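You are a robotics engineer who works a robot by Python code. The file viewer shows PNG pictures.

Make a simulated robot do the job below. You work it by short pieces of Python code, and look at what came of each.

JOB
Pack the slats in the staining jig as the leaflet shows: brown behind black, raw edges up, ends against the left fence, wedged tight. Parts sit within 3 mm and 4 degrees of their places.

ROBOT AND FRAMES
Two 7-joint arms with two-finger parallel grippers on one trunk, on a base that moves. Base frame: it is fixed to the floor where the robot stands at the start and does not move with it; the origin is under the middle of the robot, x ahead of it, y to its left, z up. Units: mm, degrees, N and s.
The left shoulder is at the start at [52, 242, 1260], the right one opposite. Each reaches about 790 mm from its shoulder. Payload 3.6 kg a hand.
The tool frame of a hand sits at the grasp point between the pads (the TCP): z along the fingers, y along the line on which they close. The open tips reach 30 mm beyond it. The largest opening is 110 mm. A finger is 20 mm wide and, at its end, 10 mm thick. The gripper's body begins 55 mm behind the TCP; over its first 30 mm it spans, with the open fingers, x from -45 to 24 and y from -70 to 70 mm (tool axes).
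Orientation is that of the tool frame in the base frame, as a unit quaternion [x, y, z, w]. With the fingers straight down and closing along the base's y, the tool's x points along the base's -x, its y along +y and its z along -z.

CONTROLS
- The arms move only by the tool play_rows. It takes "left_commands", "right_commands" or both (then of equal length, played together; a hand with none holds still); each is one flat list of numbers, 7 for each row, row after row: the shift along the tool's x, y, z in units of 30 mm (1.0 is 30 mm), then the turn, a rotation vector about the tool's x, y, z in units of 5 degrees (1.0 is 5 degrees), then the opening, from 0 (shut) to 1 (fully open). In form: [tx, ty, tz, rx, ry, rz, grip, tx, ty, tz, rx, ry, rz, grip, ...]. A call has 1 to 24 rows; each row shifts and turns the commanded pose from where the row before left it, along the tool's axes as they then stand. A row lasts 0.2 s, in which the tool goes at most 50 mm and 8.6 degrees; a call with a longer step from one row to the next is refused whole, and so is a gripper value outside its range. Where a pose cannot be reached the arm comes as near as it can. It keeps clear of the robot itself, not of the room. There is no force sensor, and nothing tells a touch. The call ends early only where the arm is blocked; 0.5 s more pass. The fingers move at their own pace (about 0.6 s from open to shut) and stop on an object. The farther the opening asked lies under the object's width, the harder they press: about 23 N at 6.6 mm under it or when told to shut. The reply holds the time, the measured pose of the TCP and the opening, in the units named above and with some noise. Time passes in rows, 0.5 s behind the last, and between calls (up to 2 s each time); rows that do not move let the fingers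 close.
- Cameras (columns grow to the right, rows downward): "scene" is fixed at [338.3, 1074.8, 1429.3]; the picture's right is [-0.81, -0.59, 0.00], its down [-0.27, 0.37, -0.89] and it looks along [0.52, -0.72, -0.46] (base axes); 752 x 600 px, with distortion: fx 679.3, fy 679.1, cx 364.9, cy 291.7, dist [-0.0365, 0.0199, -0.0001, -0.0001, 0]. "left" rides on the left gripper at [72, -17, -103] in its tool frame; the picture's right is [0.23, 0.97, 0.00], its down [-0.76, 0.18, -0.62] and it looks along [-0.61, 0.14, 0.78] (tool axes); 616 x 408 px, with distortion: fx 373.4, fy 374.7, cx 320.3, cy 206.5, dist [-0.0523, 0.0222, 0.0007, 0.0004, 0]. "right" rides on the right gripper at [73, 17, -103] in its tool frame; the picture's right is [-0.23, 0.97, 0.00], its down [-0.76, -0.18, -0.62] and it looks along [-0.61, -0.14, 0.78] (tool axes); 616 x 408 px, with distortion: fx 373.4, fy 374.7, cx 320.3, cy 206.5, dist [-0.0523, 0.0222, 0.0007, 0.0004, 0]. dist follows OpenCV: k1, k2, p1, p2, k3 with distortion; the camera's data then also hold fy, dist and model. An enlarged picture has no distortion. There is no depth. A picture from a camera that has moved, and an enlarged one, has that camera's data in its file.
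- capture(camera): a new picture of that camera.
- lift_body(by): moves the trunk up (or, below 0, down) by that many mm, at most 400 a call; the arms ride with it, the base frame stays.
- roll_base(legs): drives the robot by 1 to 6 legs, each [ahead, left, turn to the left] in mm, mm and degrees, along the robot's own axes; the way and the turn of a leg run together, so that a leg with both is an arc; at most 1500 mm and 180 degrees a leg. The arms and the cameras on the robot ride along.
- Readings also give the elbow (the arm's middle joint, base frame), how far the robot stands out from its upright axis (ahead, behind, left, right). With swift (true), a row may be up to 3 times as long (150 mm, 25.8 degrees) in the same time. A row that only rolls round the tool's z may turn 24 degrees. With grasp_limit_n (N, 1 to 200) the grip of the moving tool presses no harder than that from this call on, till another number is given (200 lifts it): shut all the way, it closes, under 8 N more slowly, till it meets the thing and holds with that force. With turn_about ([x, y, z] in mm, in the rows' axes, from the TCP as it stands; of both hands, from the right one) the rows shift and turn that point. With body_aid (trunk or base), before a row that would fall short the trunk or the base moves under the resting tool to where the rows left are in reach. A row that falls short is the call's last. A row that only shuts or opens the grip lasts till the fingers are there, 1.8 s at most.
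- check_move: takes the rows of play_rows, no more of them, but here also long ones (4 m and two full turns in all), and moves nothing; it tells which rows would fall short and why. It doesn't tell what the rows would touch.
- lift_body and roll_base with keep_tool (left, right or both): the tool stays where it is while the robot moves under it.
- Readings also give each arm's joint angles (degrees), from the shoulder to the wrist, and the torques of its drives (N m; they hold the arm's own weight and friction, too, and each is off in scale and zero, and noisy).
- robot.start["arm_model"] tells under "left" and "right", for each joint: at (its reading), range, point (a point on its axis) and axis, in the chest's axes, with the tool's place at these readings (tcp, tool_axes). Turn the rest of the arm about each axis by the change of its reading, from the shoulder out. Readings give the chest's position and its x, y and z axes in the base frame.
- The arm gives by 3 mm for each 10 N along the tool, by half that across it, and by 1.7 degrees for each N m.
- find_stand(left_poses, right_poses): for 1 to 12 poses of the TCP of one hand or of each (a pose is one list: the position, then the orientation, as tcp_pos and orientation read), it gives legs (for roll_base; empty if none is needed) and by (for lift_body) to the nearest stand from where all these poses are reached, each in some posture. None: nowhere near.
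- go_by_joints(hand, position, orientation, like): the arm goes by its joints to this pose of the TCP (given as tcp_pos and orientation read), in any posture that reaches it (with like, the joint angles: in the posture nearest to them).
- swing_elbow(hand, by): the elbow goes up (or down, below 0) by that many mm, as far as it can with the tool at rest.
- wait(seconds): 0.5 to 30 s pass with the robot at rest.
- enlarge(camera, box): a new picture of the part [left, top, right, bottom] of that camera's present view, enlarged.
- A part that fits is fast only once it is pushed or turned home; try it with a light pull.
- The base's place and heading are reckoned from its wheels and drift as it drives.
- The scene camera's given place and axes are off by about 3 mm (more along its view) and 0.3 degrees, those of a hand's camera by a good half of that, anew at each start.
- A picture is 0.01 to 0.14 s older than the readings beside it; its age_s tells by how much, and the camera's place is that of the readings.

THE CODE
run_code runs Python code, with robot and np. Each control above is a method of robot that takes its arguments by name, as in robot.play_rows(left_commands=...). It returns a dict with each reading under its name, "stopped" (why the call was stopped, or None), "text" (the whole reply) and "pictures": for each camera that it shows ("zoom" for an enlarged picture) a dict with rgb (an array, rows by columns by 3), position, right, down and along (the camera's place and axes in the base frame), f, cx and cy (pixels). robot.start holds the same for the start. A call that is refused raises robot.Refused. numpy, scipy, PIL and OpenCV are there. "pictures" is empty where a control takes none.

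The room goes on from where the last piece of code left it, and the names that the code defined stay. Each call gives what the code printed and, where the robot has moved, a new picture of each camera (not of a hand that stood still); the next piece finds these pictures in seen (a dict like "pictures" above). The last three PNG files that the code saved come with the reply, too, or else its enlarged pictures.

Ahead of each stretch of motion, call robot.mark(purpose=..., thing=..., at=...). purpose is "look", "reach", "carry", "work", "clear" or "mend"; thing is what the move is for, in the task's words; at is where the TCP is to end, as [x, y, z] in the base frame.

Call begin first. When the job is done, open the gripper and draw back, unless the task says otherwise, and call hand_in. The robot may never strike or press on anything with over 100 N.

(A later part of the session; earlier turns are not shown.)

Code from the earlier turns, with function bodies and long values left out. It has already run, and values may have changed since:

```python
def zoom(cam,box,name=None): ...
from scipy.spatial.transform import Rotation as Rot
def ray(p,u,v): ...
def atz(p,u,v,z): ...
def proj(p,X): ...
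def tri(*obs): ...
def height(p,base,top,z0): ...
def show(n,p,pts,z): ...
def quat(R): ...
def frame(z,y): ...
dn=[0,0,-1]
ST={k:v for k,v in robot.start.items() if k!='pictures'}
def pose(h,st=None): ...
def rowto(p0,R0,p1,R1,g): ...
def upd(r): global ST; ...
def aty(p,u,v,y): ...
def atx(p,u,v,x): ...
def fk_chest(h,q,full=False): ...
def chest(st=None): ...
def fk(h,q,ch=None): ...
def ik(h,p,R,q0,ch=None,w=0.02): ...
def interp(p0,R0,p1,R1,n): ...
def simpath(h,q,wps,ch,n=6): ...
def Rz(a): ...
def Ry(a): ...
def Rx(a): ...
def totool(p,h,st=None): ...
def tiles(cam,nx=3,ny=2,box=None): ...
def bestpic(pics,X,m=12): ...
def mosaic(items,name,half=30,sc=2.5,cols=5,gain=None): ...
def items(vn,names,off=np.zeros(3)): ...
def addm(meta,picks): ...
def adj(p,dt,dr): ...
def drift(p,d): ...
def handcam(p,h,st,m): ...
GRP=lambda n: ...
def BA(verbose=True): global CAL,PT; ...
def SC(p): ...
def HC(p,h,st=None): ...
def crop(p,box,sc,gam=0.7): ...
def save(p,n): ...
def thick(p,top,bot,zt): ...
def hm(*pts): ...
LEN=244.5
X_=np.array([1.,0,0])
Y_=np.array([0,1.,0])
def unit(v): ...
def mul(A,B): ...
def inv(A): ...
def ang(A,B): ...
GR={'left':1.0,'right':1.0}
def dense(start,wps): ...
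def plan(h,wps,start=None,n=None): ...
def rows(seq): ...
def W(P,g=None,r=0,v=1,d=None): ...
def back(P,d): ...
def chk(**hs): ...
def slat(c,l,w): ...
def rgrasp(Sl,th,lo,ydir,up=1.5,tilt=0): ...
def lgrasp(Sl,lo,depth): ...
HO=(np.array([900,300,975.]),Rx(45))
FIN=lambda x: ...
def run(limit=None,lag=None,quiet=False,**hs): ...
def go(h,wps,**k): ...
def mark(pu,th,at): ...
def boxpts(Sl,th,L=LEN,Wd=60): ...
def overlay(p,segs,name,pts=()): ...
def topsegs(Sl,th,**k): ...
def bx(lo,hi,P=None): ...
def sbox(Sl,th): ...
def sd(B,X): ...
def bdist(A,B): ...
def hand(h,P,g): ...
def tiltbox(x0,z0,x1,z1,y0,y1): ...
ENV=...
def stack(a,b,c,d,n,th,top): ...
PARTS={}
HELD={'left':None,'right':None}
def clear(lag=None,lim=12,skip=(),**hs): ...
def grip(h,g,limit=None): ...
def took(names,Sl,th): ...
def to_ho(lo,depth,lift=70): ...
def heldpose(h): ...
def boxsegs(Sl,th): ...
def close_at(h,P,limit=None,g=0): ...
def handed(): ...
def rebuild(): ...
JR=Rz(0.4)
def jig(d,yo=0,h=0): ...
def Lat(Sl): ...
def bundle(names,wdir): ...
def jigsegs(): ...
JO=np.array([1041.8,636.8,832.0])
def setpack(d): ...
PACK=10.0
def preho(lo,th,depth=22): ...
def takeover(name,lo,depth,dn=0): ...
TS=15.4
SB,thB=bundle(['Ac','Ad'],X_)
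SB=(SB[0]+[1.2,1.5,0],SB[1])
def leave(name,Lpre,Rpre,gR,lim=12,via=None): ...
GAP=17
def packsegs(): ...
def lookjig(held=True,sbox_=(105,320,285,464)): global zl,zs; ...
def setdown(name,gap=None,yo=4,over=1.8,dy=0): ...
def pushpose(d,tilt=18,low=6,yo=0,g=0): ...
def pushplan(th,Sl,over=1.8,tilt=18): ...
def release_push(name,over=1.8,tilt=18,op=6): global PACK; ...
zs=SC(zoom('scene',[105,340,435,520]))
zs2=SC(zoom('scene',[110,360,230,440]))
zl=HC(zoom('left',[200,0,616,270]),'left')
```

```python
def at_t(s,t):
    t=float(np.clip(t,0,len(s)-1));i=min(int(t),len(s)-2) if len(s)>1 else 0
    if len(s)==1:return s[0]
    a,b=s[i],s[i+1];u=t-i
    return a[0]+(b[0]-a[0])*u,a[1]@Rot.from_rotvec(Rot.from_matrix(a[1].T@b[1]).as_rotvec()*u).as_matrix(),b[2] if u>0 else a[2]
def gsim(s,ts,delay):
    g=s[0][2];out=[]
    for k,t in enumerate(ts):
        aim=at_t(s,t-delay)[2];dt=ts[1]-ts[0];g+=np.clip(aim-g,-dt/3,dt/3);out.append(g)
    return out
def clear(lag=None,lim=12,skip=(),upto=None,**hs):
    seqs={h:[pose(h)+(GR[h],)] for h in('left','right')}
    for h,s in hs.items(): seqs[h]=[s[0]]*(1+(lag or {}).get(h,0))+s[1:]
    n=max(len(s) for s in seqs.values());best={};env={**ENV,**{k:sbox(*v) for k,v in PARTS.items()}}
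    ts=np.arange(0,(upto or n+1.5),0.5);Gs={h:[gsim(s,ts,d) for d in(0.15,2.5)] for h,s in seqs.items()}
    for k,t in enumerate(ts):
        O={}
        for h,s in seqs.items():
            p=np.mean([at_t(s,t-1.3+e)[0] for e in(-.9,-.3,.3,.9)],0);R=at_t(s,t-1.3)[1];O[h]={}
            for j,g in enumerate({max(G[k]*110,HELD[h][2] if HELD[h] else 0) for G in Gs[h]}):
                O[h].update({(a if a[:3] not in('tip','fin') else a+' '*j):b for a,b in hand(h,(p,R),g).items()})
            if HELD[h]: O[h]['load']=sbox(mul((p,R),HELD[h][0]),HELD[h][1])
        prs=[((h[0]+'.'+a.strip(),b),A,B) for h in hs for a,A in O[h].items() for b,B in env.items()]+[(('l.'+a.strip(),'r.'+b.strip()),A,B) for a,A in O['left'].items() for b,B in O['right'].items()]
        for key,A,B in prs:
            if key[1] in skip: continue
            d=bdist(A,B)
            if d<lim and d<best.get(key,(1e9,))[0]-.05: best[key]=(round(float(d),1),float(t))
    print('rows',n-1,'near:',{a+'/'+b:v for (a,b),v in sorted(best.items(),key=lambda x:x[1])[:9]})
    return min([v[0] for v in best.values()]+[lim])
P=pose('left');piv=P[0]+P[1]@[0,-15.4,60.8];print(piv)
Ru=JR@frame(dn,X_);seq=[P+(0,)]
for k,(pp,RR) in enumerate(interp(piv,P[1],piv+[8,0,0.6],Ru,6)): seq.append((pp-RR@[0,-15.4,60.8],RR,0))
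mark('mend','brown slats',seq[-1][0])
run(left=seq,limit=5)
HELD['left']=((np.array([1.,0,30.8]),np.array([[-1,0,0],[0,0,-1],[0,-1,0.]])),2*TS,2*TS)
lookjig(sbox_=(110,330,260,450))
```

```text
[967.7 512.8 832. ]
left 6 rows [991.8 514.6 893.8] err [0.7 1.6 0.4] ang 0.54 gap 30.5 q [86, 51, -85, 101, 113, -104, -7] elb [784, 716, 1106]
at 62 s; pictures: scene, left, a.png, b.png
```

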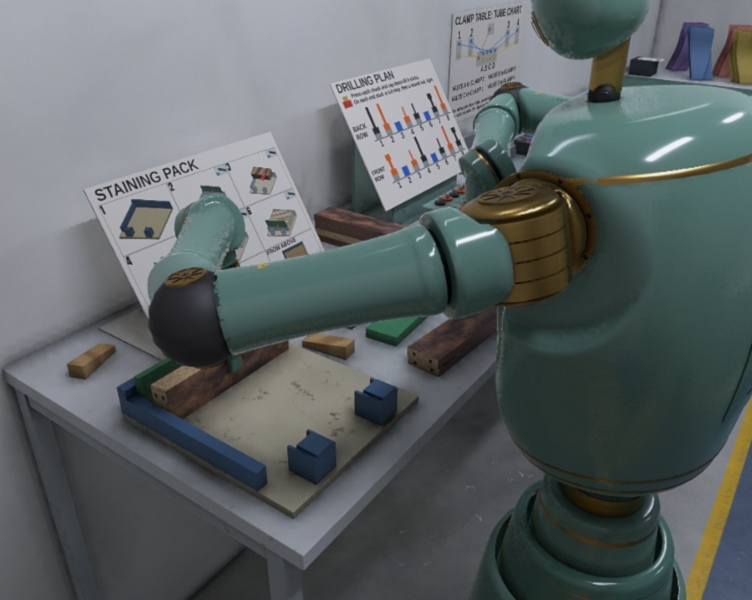

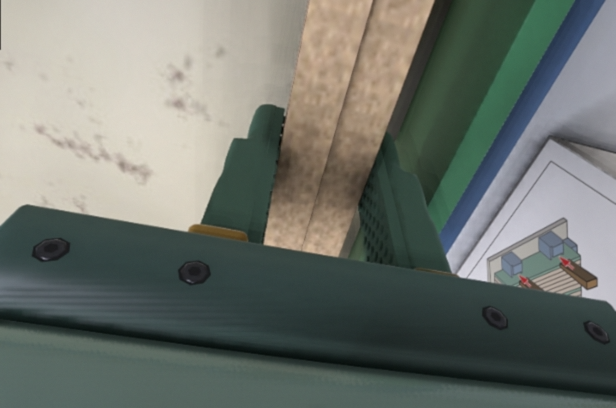

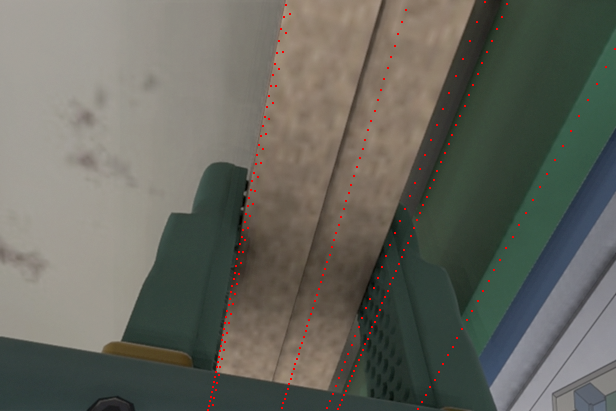

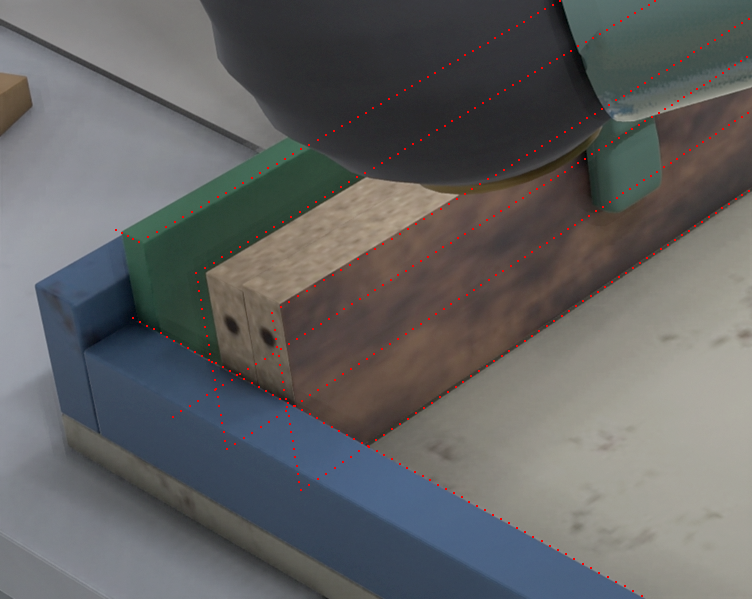

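```python
def injig(X): return JR.T@(np.array(X)-JO)
print([injig(atz(zs,u,v,891.2)) for u,v in[(123,234),(141,242),(207,272),(281,304)]])
def pushplan(th,Sl,over=1.8,tilt=18,g0=None,P=None,stand=15):
    P=P or pose('left');g0=GR['left'] if g0 is None else g0
    d0=-injig(Sl[0])[0]+th/2;Pe=pushpose(PACK+th-over,tilt);R0=P[1]
    top=JO[2]+60+30   # TCP height at which the tips are level with the top edges
    rise=top+12-P[0][2];seq=[P+(g0,)]
    for f in(.25,.62,.92): seq.append((P[0]+[0,0,rise*f],R0,g0))
    A=(P[0]+[0,0,rise],R0);Bp=pushpose(d0+stand+4,tilt,low=66);Cp=pushpose(d0+stand,tilt)
    I=interp(*A,*Bp,10)
    seq+=[(I[0][0]+[0,0,2],I[0][1],g0),(I[3][0]+[0,0,5],I[3][1],0),(I[7][0]+[0,0,3],I[7][1],0),(Bp[0]+[0,0,-4],Bp[1],0)]
    for f in(.42,.8): seq.append((Bp[0]+(Cp[0]-Bp[0])*f,Cp[1],0))
    seq.append((Cp[0]+JR@[2,0,0],Cp[1],0));dist=np.linalg.norm(Pe[0]-seq[-1][0]);m=int(np.ceil(dist/10));a=seq[-1][0]
    for k in range(1,m+1): u=k/m;seq.append((a+(Pe[0]-a)*(1-(1-u)**1.5),Pe[1],0))
    return Pe,seq
Sl=heldpose('left');th=2*TS;keep=HELD['left'];HELD['left']=None;ENV['new']=sbox(Sl,th)
Pe,sl=pushplan(th,Sl,g0=(th+7)/110);clear(left=sl,lim=12,upto=11.5)
print([round(ang(a[1],b[1]),1) for a,b in zip(sl[:-1],sl[1:])],[round(np.linalg.norm(a[0]-b[0])) for a,b in zip(sl[:-1],sl[1:])])
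HELD['left']=keep;ENV.pop('new')
```

```text
[array([-1.9, -0.7, 59.2]), array([-9.2, -1.1, 59.2]), array([-35.4,  -2.6,  59.2]), array([-63.4,  -4.6,  59.2])]
rows 15 near: {'l.tip-1/new': (3.4, 2.5), 'l.tip+1/new': (3.5, 0.0), 'l.fing+1/new': (3.5, 0.0), 'l.fing-1/new': (3.5, 0.0), 'l.fing+1/pack': (6.9, 0.0), 'l.tip+1/pack': (11.8, 0.0)}
[np.float64(0.0), np.float64(0.0), np.float64(0.0), np.float64(1.8), np.float64(5.3), np.float64(7.1), np.float64(3.6), np.float64(0.0), np.float64(0.0), np.float64(0.0), np.float64(0.0), np.float64(0.0), np.float64(0.0), np.float64(0.0), np.float64(0.0)] [10, 15, 12, 7, 16, 21, 13, 21, 23, 12, 11, 10, 8, 7, 4]
at 62 s; pictures: none, as the robot has not moved
```

```python
P=pose('left');mark('mend','brown slats',P[0]+[0,3,0])
go('left',[W(P,d=[0,3.2,-0.8],v=.06)],limit=8)
def release_push(name,over=1.8,tilt=18,op=7,stand=15):
    global PACK
    th=HELD['left'][1];Sl=heldpose('left');mark('work',name,pushpose(PACK+th,tilt)[0])
    grip('left',(th+op)/110,limit=200);HELD['left']=None;ENV['new']=sbox(Sl,th)
    Pe,sl=pushplan(th,Sl,over,tilt,stand=stand);m=clear(left=sl,lim=6,upto=11.5);ENV.pop('new')
    assert m>0.3
    run(left=sl);PACK+=th;setpack(PACK)
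    p,R=pose('left');print('tip d',-injig(p+R@[0,10,29.3])[0],'pack',PACK)
release_push('brown slats')
lookjig(held=False,sbox_=(110,310,300,462))
```

```text
left 2 rows [991.9 515.  893.3] err [ 0.1 -2.8  0.3] ang 0.28 gap 30.5 q [86, 51, -85, 101, 113, -104, -7] elb [782, 717, 1106]
left gap 38.0 [992.9 516.  892.3]
rows 15 near: {'l.tip-1/new': (2.5, 0.0), 'l.fing-1/new': (2.5, 0.0), 'l.tip+1/new': (4.4, 3.5), 'l.fing+1/new': (4.5, 0.0), 'l.fing+1/pack': (5.8, 0.0)}
left 15 rows [982.7 515.  868.6] err [-2.4  0.8 -1. ] ang 0.17 gap 0.0 q [78, 58, -84, 115, 84, -89, -3] elb [745, 740, 1087]
tip d 41.318526251317294 pack 40.8
at 67 s; pictures: scene, left, a.png, b.png
```

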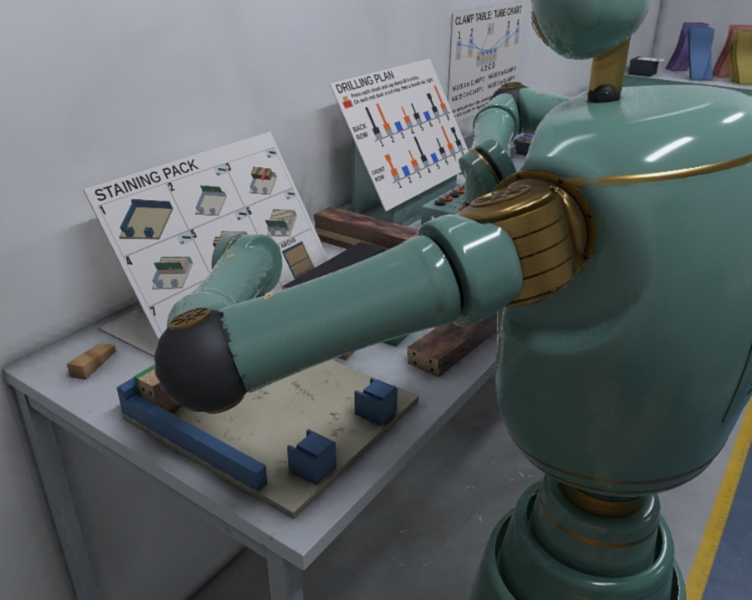

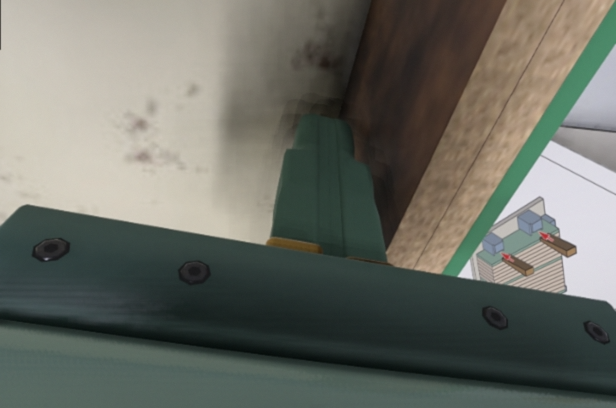

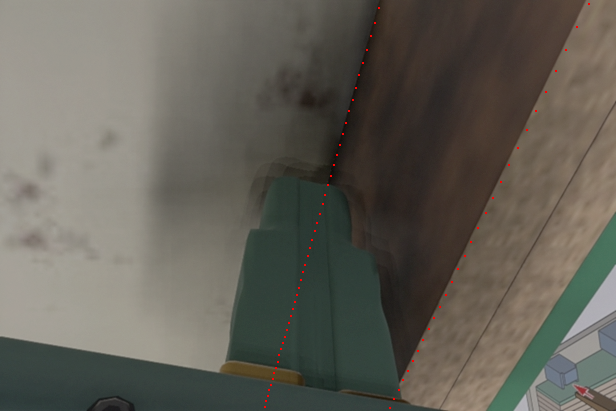

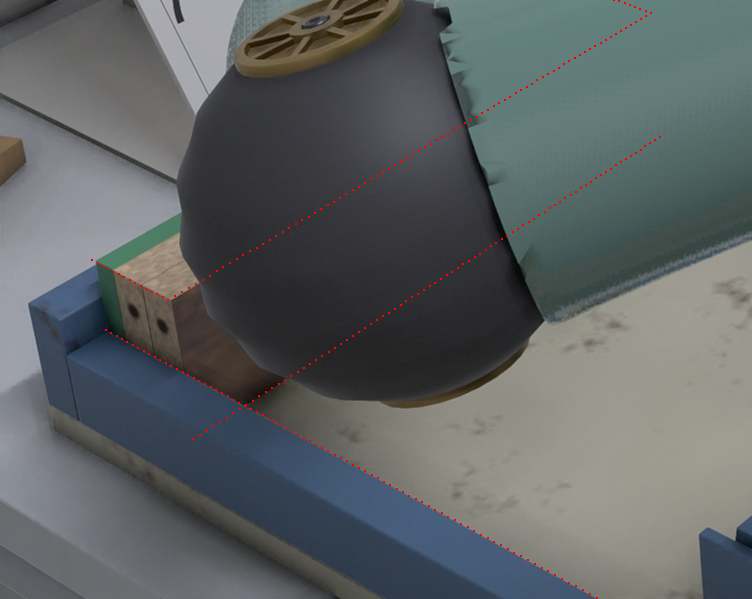

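```python
from scipy.ndimage import map_coordinates,gaussian_filter1d
def edge_off(p,A,B,nrm,rng=4,n=25):
    "offset (mm along nrm) of the strongest edge near the segment A-B, per sample"
    img=np.log(p['rgb'].astype(float)+12);H,W_=img.shape[:2];os_=np.arange(-rng,rng+.01,.1);out=[]
    t=unit(np.array(B)-A)
    for X in np.linspace(A,B,n):
        prof=0
        for e in np.linspace(-2,2,7):
            uv=proj(p,X+t*e+os_[:,None]*nrm)
            if uv.min()<1 or uv[:,0].max()>W_-2 or uv[:,1].max()>H-2: prof=None;break
            prof=prof+np.stack([map_coordinates(img[...,c],[uv[:,1],uv[:,0]],order=1) for c in range(3)],1)
        if prof is None: continue
        gr=np.linalg.norm(gaussian_filter1d(prof,2,axis=0,order=1),axis=1);out.append(gr)
    if not out: return np.nan
    m=np.median(out,0);return os_[np.argmax(m)]
def recentre(Sl,th,lo,span=(-25,45)):
    p=HC(zoom('right',[150,0,500,260]),'right');l,w,n=Sl[1].T;R=pose('right')[1];s=-np.sign(R[:,0]@l);c=Sl[0]+n*th/2
    o=[[edge_off(p,c+l*(lo+s*a)+k*30*w,c+l*(lo+s*b)+k*30*w,w) for a,b in((span[0],sum(span)/2),(sum(span)/2,span[1]))] for k in(1,-1)]
    o=np.array(o);dw=np.nanmean(o);print('edge offsets',o.round(1).tolist(),'shift %.1f width %.1f'%(dw,60+np.nanmean(o[0])-np.nanmean(o[1])))
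    S2=(Sl[0]+w*dw,Sl[1]);overlay(p,topsegs(S2,th),'c.png');return S2
SB=recentre(SB,thB,25,span=(-30,30))
```

```text
edge offsets [[-1.2, -1.3], [-0.9, -1.1]] shift -1.1 width 59.8
at 67 s; pictures: c.png
```

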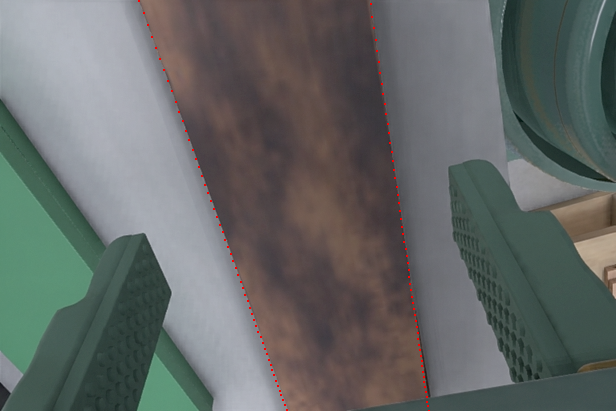

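```python
def return_pick(name,Sl,th,Rg,names,llo,depth=22,gR=None,lim=6):
    Pl=pose('left');Lq,gq=preho(llo,th,depth);up=max(JO[2]+60+30+25-Pl[0][2],10)
    sl=plan('left',[W(Pl,d=[-9,0,8],v=.4,r=4),W(Pl,d=[-22,0,up],r=20),W((Pl[0]+(Lq[0]-Pl[0])*.3+[0,0,up*.8],Pl[1]),r=40),W(Lq,g=gq)])
    sr=plan('right',[W(back(Rg,th+12),v=.7),W(Rg,v=.3)]);lag={'right':max(0,len(sl)-len(sr))}
    mark('reach',name,Rg[0]);clear(left=sl,right=sr,lag=lag,lim=lim,skip=('table',))
    run(left=sl,right=sr,lag=lag)
    overlay(HC(zoom('right',[150,0,500,260]),'right'),topsegs(Sl,th),'c.png')
RgB=rgrasp(SB,thB,25,-X_,up=3.5)
return_pick('brown slats',SB,thB,RgB,['Ac','Ad'],-20)
def lift_to_ho(name,Sl,th,Rg,names,llo,depth=22,lift=70,lim=15):
    close_at('right',Rg);assert 58<ST['right_finger_gap']<62,'gap'
    took(names,Sl,th);Rh,Lh,sr=to_ho(llo,depth,lift);m=clear(right=sr,lim=lim,skip=('table',))
    mark('carry',name,Rh[0]);run(right=sr);return look_ho()
def look_ho():
    p=HC(zoom('left',[130,20,520,280]),'left');Sl=heldpose('right');th=HELD['right'][1];l,w,n=Sl[1].T
    c=Sl[0]+w*30;l0=(pose('left')[0]-Sl[0])@l
    o=np.array([[edge_off(p,c+l*(l0+a)+k*th/2*n,c+l*(l0+b)+k*th/2*n,n,rng=4) for a,b in((-15,10),(10,30))] for k in(1,-1)])
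    print('raw face edge offsets',o.round(1).tolist());overlay(p,boxsegs(Sl,th),'a.png');return o
o=lift_to_ho('brown slats',SB,thB,RgB,['Ac','Ad'],-20,lift=85)
```

```text
rows 17 near: {'l.tip+1/pack': (0.3, 0.0), 'l.fing+1/pack': (4.3, 0.0)}
left 17 rows [ 881.9  366.8 1041.4] err [1.9 1.  0.6] ang 0.26 gap 56.9 q [94, 62, -80, 129, 129, -64, 79] elb [742, 753, 1149]
right 17 rows [769.5 150.7 852.9] err [ 0.5 -0.5  0.3] ang 0.41 gap 75.6 q [86, 31, -106, 138, 96, -101, 57] elb [842, -129, 1086]
right gap 60.0 err [1.  0.9 0.4] ang 0.12
rows 16 near: {}
right 16 rows [924.5 288.  987.6] err [ 0.4  1.  -0.4] ang 0.52 gap 59.5 q [73, 27, -66, 113, 102, -76, -82] elb [834, -111, 1038]
raw face edge offsets [[1.5, 1.6], [0.4, 0.5]]
at 75 s; pictures: scene, right, left, c.png, a.png
```

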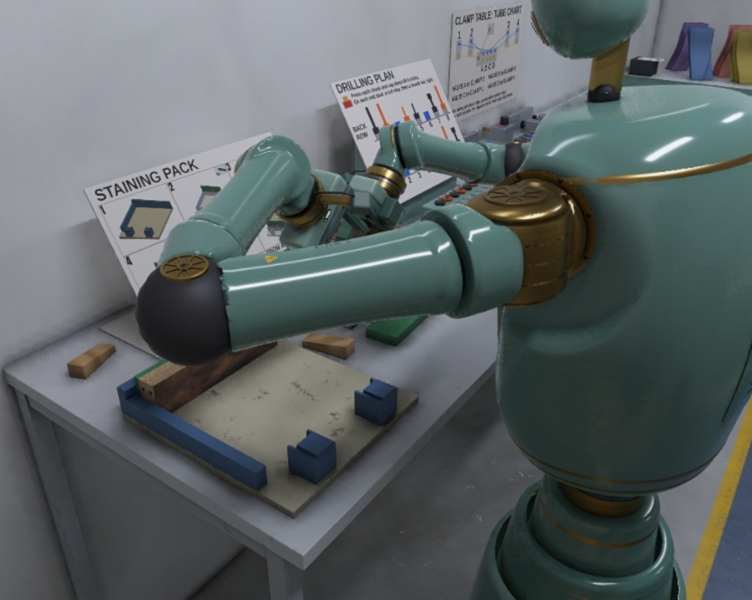

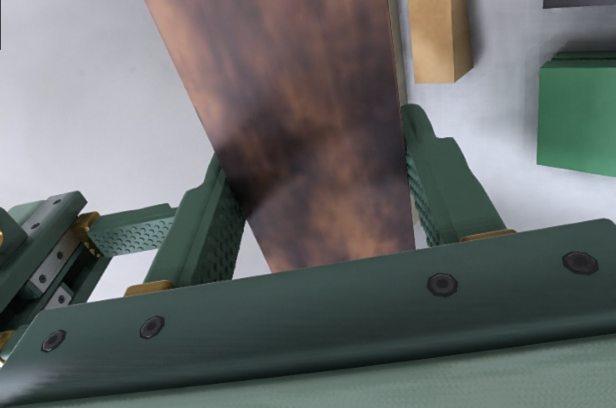

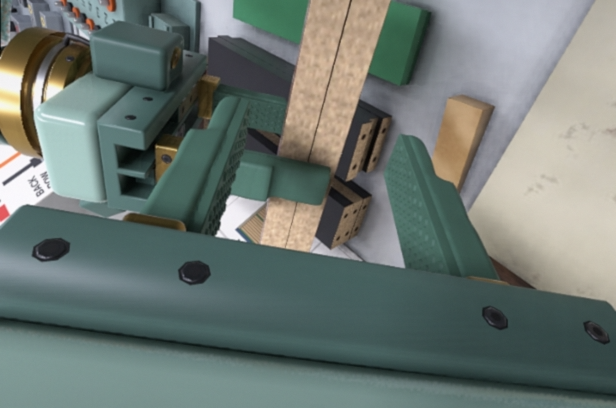

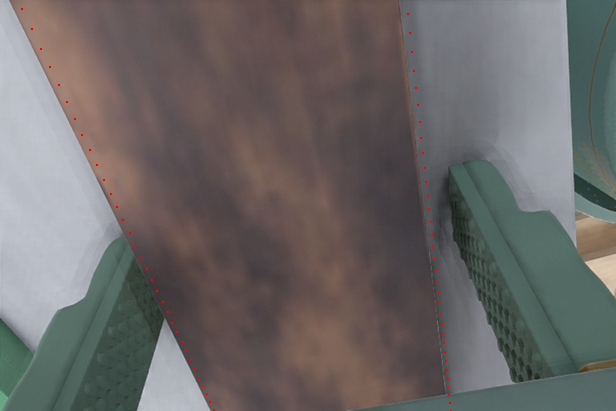

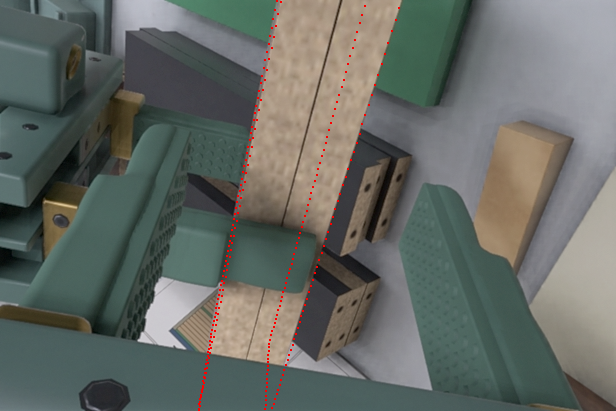

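```python
takeover('brown slats',-20,22,dn=1.0)
SC_,thC=bundle(['Ba','Bb'],-Y_);SC_=(SC_[0]+[-2,-0.7,0],SC_[1]);RgC=rgrasp(SC_,thC,25,-Y_,up=2.5,tilt=10)
print(RgC[0],RgC[1].round(2).tolist())
Pr=pose('right');print(chk(right=[W(back(Pr,59)),W(back(RgC,75)),W(RgC)]))
```

```text
rows 4 near: {}
left 4 rows [ 881.1  327.3 1002. ] err [0.9 0.1 0.3] ang 0.20 gap 56.9 q [90, 55, -83, 129, 115, -58, 84] elb [771, 730, 1128]
left gap 29.9 err [0.5 0.2 0.6] ang 0.24
in left [-19.1  -0.4  38.3] ang [-0.   0.3 -0.3]
[1093.9  -31.   883.9] [[0.98, 0.0, 0.17], [0.0, -1.0, 0.0], [0.17, 0.0, -0.98]]
every row is in reach
at 82 s; pictures: scene, left, a.png
```

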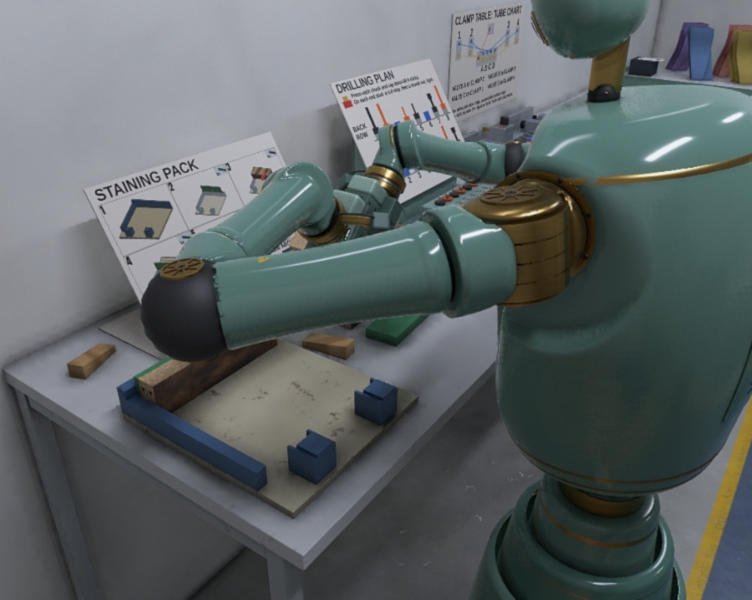

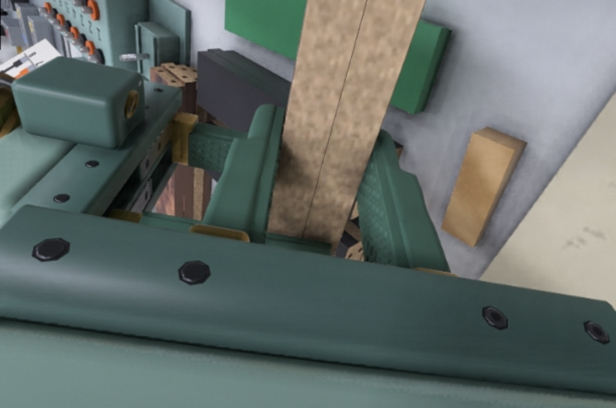

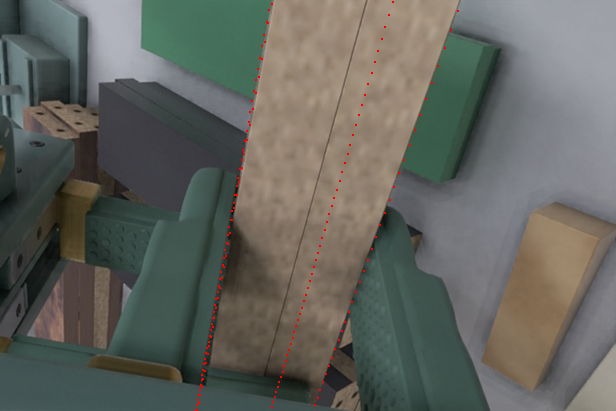

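```python
def leave(name,Lpre,Rpre,gR,lim=12,via=None):
    th=HELD['left'][1]
    def mk(g0):
        Pr=pose('right');Pl=pose('left')
        return plan('right',[W(back(Pr,th+28),g=.72,r=22)]+(via or [])+[W(Rpre,g=gR)],start=Pr+(g0,)),plan('left',[W(Pl,d=[0,40,8],r=40),W(Lpre)])
    sr,sl=mk(.72);m=clear(right=sr,left=sl,lag={'left':3},lim=lim);assert m>3
    mark('carry',name,Lpre[0]);grip('right',.72);sr,sl=mk(.72);run(right=sr,left=sl,lag={'left':3})
PACK=41.3;setpack(PACK)
Lpre=Lat(jig(PACK+GAP+thB/2,4,72))
leave('brown slats',Lpre,back(RgC,75),.68)
zs0=SC(zoom('scene',[125,300,245,396]));overlay(zs0,boxsegs(heldpose('left'),thB),'c.png')
setdown('brown slats')
lookjig(sbox_=(110,345,230,441))
```

```text
rows 17 near: {'l.load/r.tip-1': (6.9, 2.5), 'l.load/r.tip+1': (9.6, 0.0), 'l.load/r.fing+1': (9.6, 0.0), 'l.load/r.fing-1': (9.6, 0.0)}
right gap 78.8 [923.4 287.1 987.5]
right 17 rows [1081.4  -32.3  958.4] err [ 0.6 -1.2  0.7] ang 0.34 gap 74.6 q [86, 44, -71, 86, 109, -110, -106] elb [808, -188, 1110]
left 17 rows [968.3 529.  971.1] err [-0.6 -0.3 -1.1] ang 0.31 gap 29.9 q [92, 57, -80, 108, 126, -116, 0] elb [763, 737, 1140]
left 4 rows [969.9 529.4 901. ] err [1.  0.1 0.8] ang 0.32 gap 29.9 q [82, 56, -80, 107, 113, -107, -6] elb [759, 733, 1103]
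left 3 rows [969.5 531.9 901. ] err [-0.4 -3.2  0. ] ang 0.55 gap 30.7 q [82, 56, -80, 106, 114, -106, -7] elb [760, 735, 1103]
held centre [969.6 512.3 863. ] model [968.9 514.  862. ]
at 91 s; pictures: scene, right, left, c.png, a.png, b.png
```

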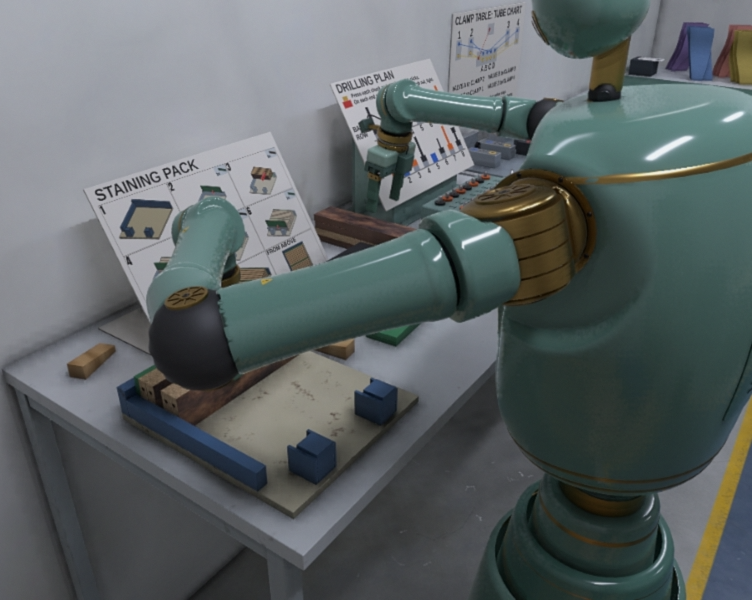

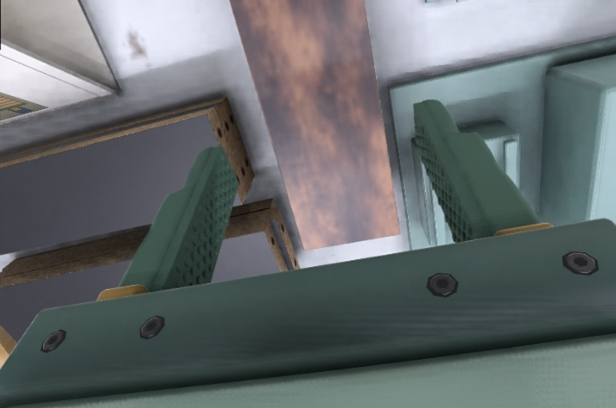

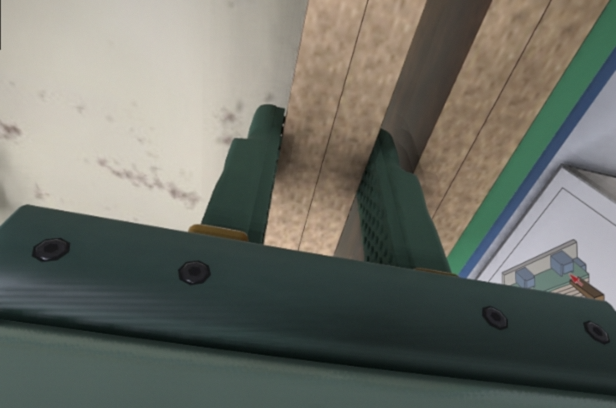

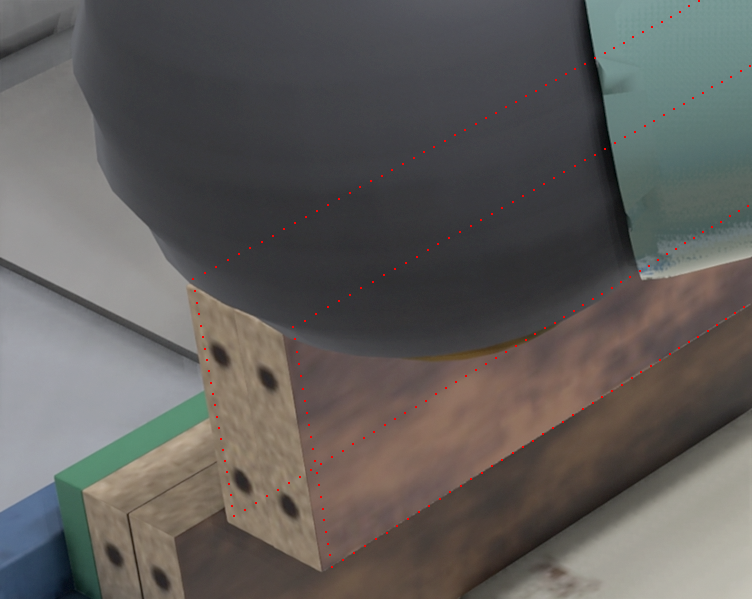

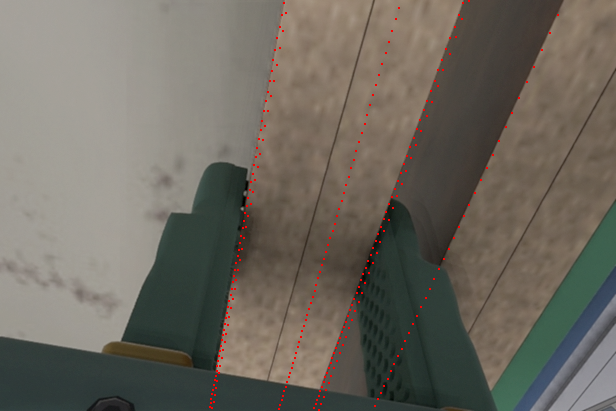

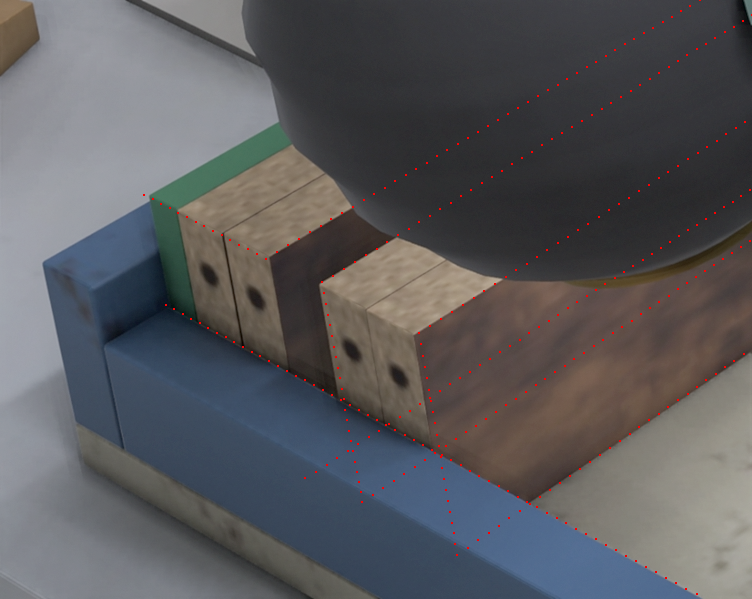

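```python
release_push('brown slats')
lookjig(held=False,sbox_=(110,345,230,441))
SC_=recentre(SC_,thC,25,span=(-20,60))
p=HC(zoom('right',[150,60,500,300]),'right');overlay(p,topsegs(SC_,thC),'c.png')
l,w,n=SC_[1].T;c=SC_[0]+n*thC/2+l*LEN/2;print('near end offset',edge_off(p,c-w*20,c+w*20,l,rng=7),l)
```

```text
left gap 37.5 [969.5 533.9 901. ]
rows 14 near: {'l.tip+1/pack': (2.5, 0.0), 'l.tip-1/new': (3.1, 0.0), 'l.tip+1/new': (3.5, 3.5)}
left 14 rows [951.7 515.  869.4] err [-1.9  1.1 -0.2] ang 0.71 gap 0.0 q [72, 61, -80, 122, 84, -92, 0] elb [729, 750, 1082]
tip d 72.64196173041256 pack 72.3
edge offsets [[1.4, 1.6], [1.8, 1.8]] shift 1.7 width 59.7
near end offset -3.300000000000013 [-1. -0.  0.]
at 96 s; pictures: scene, left, a.png, b.png, c.png
```

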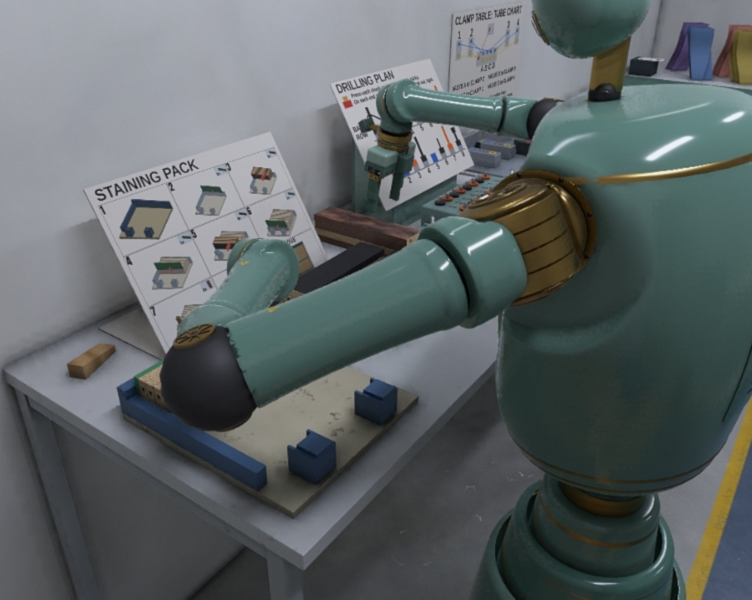

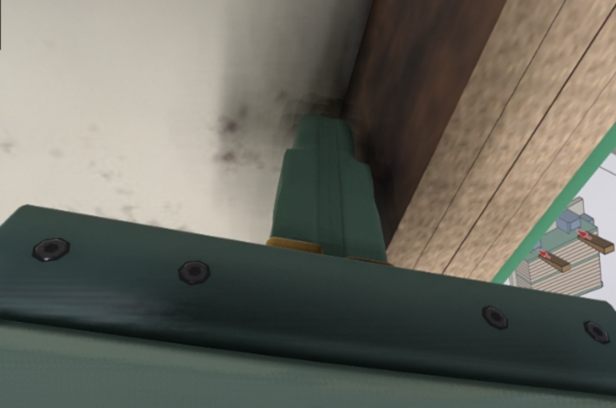

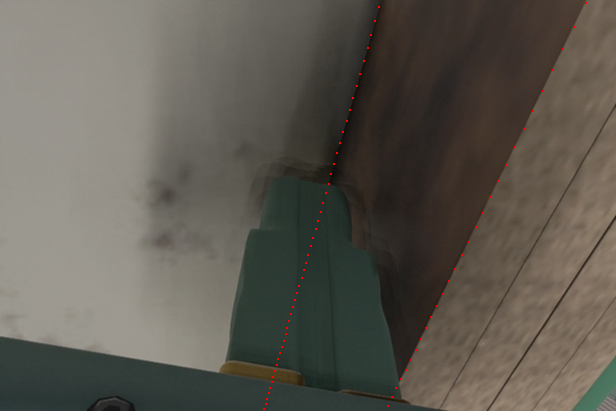

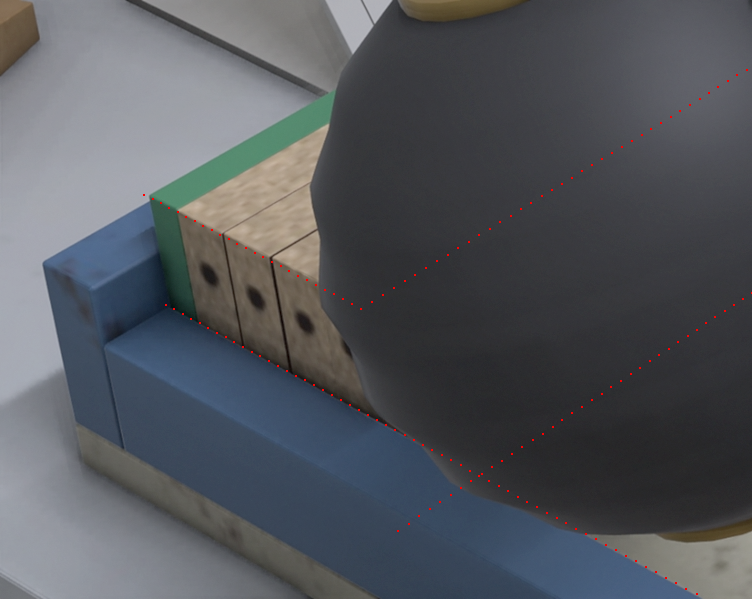

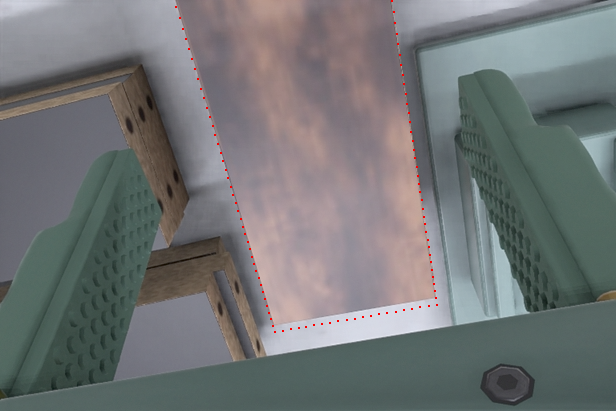

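```python
SC_=(SC_[0]+[3.3,0,0],SC_[1]);RgC=rgrasp(SC_,thC,25,-Y_,up=2.2,tilt=10)
for k in('Ba','Bb','Bc','Bd'): PARTS[k]=((PARTS[k][0][0]+[1.3,-1.7,0],PARTS[k][0][1]),TS)
return_pick('brown slats',SC_,thC,RgC,['Ba','Bb'],-20)
close_at('right',RgC);took(['Ba','Bb'],SC_,thC)
def half_turn(sgn,lift):
    rel=HELD['right'][0];P=pose('right');Rh=mul(HO,inv(rel))
    return Rh,plan('right',[W(P,d=[0,0,12],v=.4),W(P,d=[-8,0,lift],r=25),W((np.array([1010,45,985.]),Rz(sgn*40)@P[1]),r=40),
        W((np.array([950,165,995.]),Rx(12)@Rz(sgn*110)@P[1]),r=40),W(Rh)])
Rh,sr=half_turn(-1,75);clear(right=sr,lim=25)
print(chk(right=[W(s) for s in sr[2::2]]))
```

```text
rows 17 near: {'l.tip+1/pack': (0.1, 0.0), 'l.fing+1/pack': (3.7, 0.0)}
left 17 rows [ 879.1  365.5 1040. ] err [-0.9 -0.3 -0.8] ang 0.42 gap 56.9 q [90, 61, -76, 130, 127, -66, 81] elb [746, 750, 1139]
right 17 rows [1097.   -31.2  883.9] err [-0.2  1.5  0.3] ang 0.56 gap 74.6 q [78, 41, -70, 79, 98, -100, -114] elb [813, -176, 1073]
right gap 59.6 err [ 0.3 -2.2  0.5] ang 0.24
rows 26 near: {'r.load/Bc': (0.1, 0.0), 'r.tip-1/Bc': (2.7, 0.0), 'r.tip+1/Bc': (4.1, 0.0), 'r.load/block': (4.7, 0.0), 'r.load/Bd': (15.6, 0.0), 'r.load/plate': (18.0, 0.0), 'r.tip-1/Bd': (18.2, 0.0), 'r.tip+1/Bd': (18.6, 0.0), 'r.load/drill': (21.5, 7.0)}
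every row is in reach
at 101 s; pictures: scene, right, left, c.png
```

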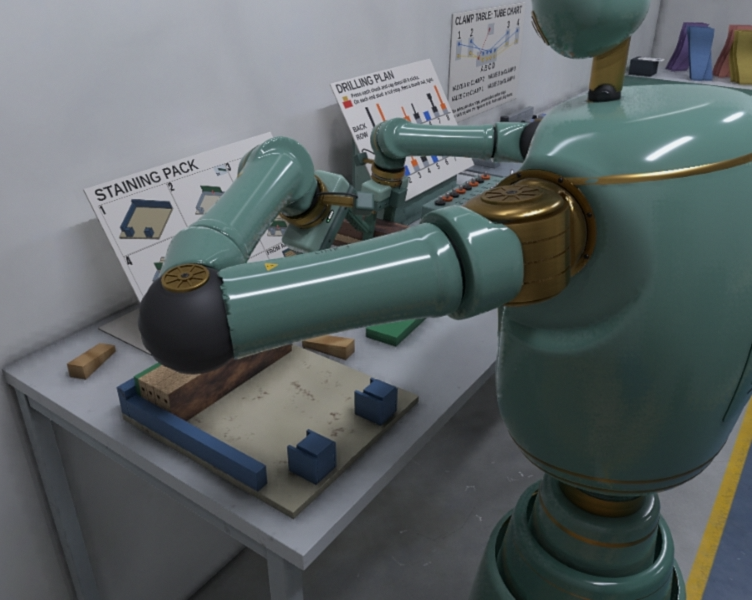

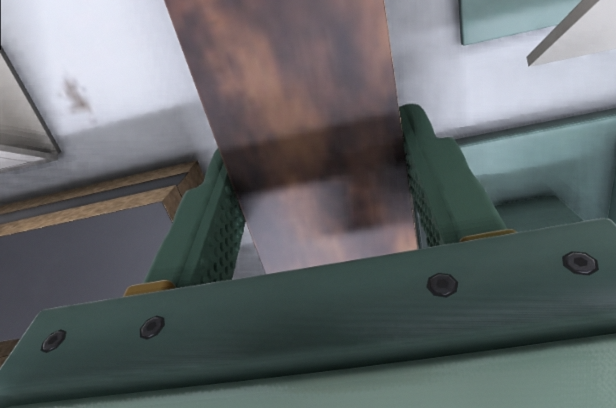

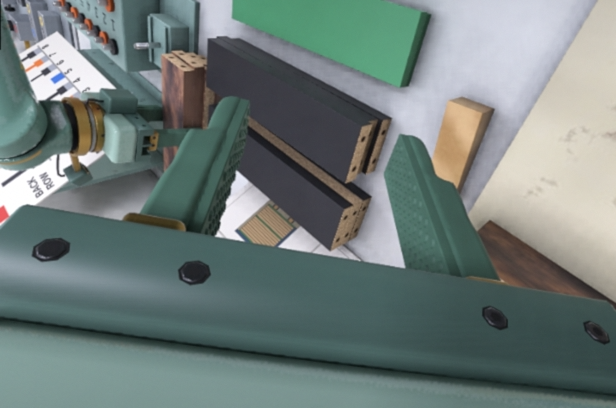

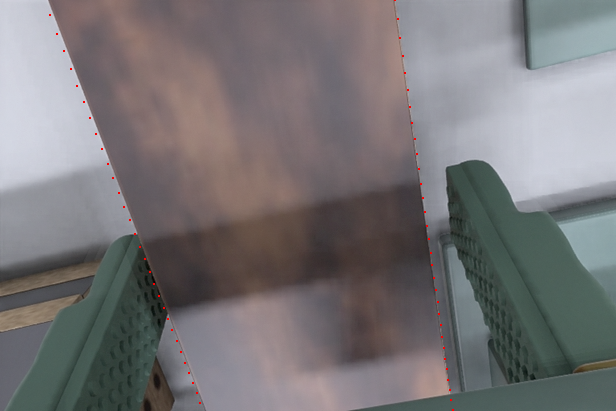

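```python
def close_at(h,P,limit=None,g=0,k=0.4):
    p,R=pose(h);row=np.array(rowto(p,R,P[0],P[1],0))*k
    kw={h+'_commands':[float(x) for x in row[:6]]+[GR[h]*0.8+g*0.2]+[0,0,0,0,0,0,g]}
    if limit:kw['grasp_limit_n']=limit
    r=upd(robot.play_rows(**kw));GR[h]=g;print(h,'gap',r[h+'_finger_gap'],'err',pose(h)[0]-P[0],'ang %.2f'%ang(pose(h)[1],P[1]))
def half_turn(sgn,lift):
    rel=HELD['right'][0];P=pose('right');Rh=mul(HO,inv(rel))
    return Rh,plan('right',[W(P,d=[0,0,12],v=.4),W(P,d=[-8,0,lift],r=25),W((np.array([1005,45,985.]),Rz(sgn*28)@P[1]),r=40),
        W((np.array([950,165,995.]),Rx(12)@Rz(sgn*105)@P[1]),r=40),W(Rh)])
Rh,sr=half_turn(-1,75);clear(right=sr,lim=35,skip=('Bc','Bd','plate','table'))
mark('carry','brown slats',Rh[0]);run(right=sr);o=look_ho()
```

```text
rows 26 near: {'r.load/block': (4.7, 0.0), 'r.fing+1/drill': (22.7, 1.0), 'r.cam/drill': (23.0, 0.0), 'r.tip+1/drill': (26.3, 2.0), 'r.fing-1/K1a': (27.4, 0.0), 'r.tip-1/K1a': (28.2, 0.0), 'r.tip-1/K1b': (28.4, 0.0), 'r.load/K2a': (28.7, 0.0), 'r.load/K2b': (28.7, 0.0)}
right 26 rows [929.2 287.3 989. ] err [-0.7  0.3  0.9] ang 0.21 gap 59.6 q [99, 28, -95, 103, 131, -54, 72] elb [860, -110, 1152]
raw face edge offsets [[1.4, 0.9], [0.6, 0.7]]
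at 107 s; pictures: scene, right, a.png
```

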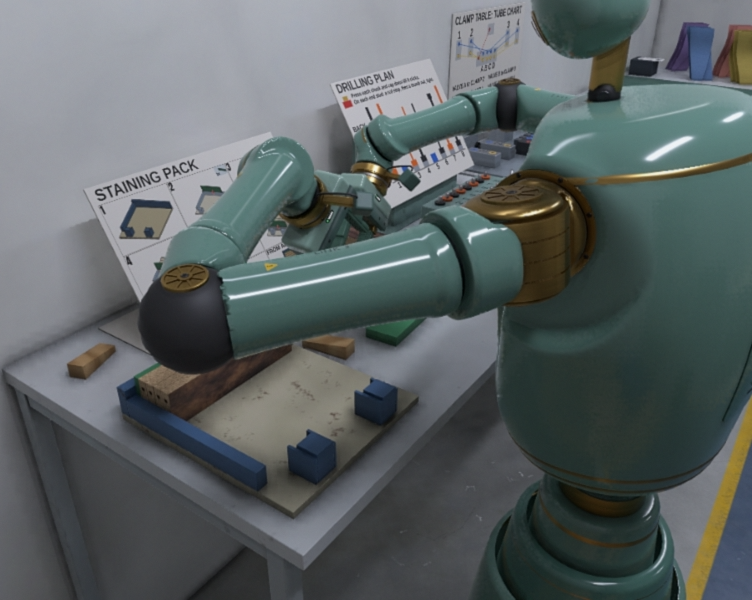

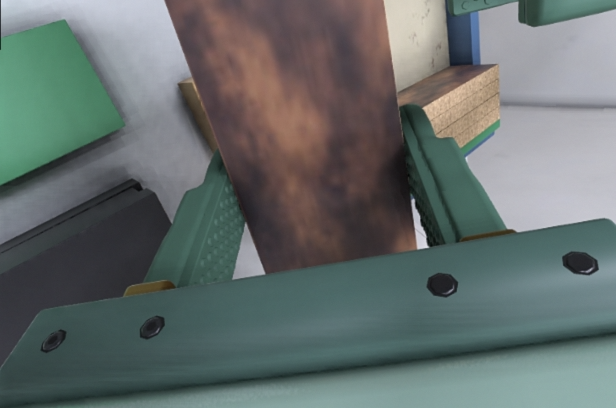

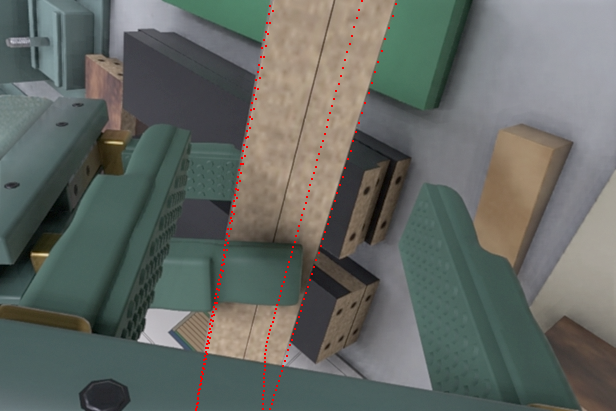

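```python
takeover('brown slats',-20,22,dn=0.9)
assert 29<ST['left_finger_gap']<32
SD,thD=bundle(['Bc'],Y_);RgD=rgrasp(SD,thD,-25,Y_,up=2,tilt=10)
Lpre=Lat(jig(PACK+GAP+thC/2,4,72))
leave('brown slats',Lpre,back(RgD,70),.66)
zs0=SC(zoom('scene',[125,300,245,396]));overlay(zs0,boxsegs(heldpose('left'),thC),'c.png')
```

```text
rows 3 near: {}
left 3 rows [ 878.6  327.8 1002.1] err [-0.7  1.2 -1.1] ang 0.20 gap 56.9 q [86, 55, -79, 129, 115, -60, 85] elb [771, 730, 1116]
left gap 30.3 err [-2.2 -1.2  0.6] ang 0.43
in left [-22.3   1.4  37.4] ang [-0.1  0.  -0.5]
rows 17 near: {'l.load/r.tip+1': (6.6, 2.5), 'l.load/r.tip-1': (9.5, 0.0), 'l.load/r.fing-1': (9.5, 0.0), 'l.load/r.fing+1': (9.6, 0.0)}
right gap 78.8 [928.5 287.1 988.9]
right 17 rows [1084.4  -31.5  938.6] err [-0.6  0.6  1.7] ang 0.31 gap 72.8 q [108, 44, -109, 85, 114, -82, 65] elb [814, -187, 1187]
left 17 rows [939.2 532.3 973. ] err [1.2 0.2 1.6] ang 0.22 gap 30.3 q [89, 60, -76, 115, 128, -119, 5] elb [747, 749, 1131]
at 119 s; pictures: scene, right, left, a.png, c.png
```

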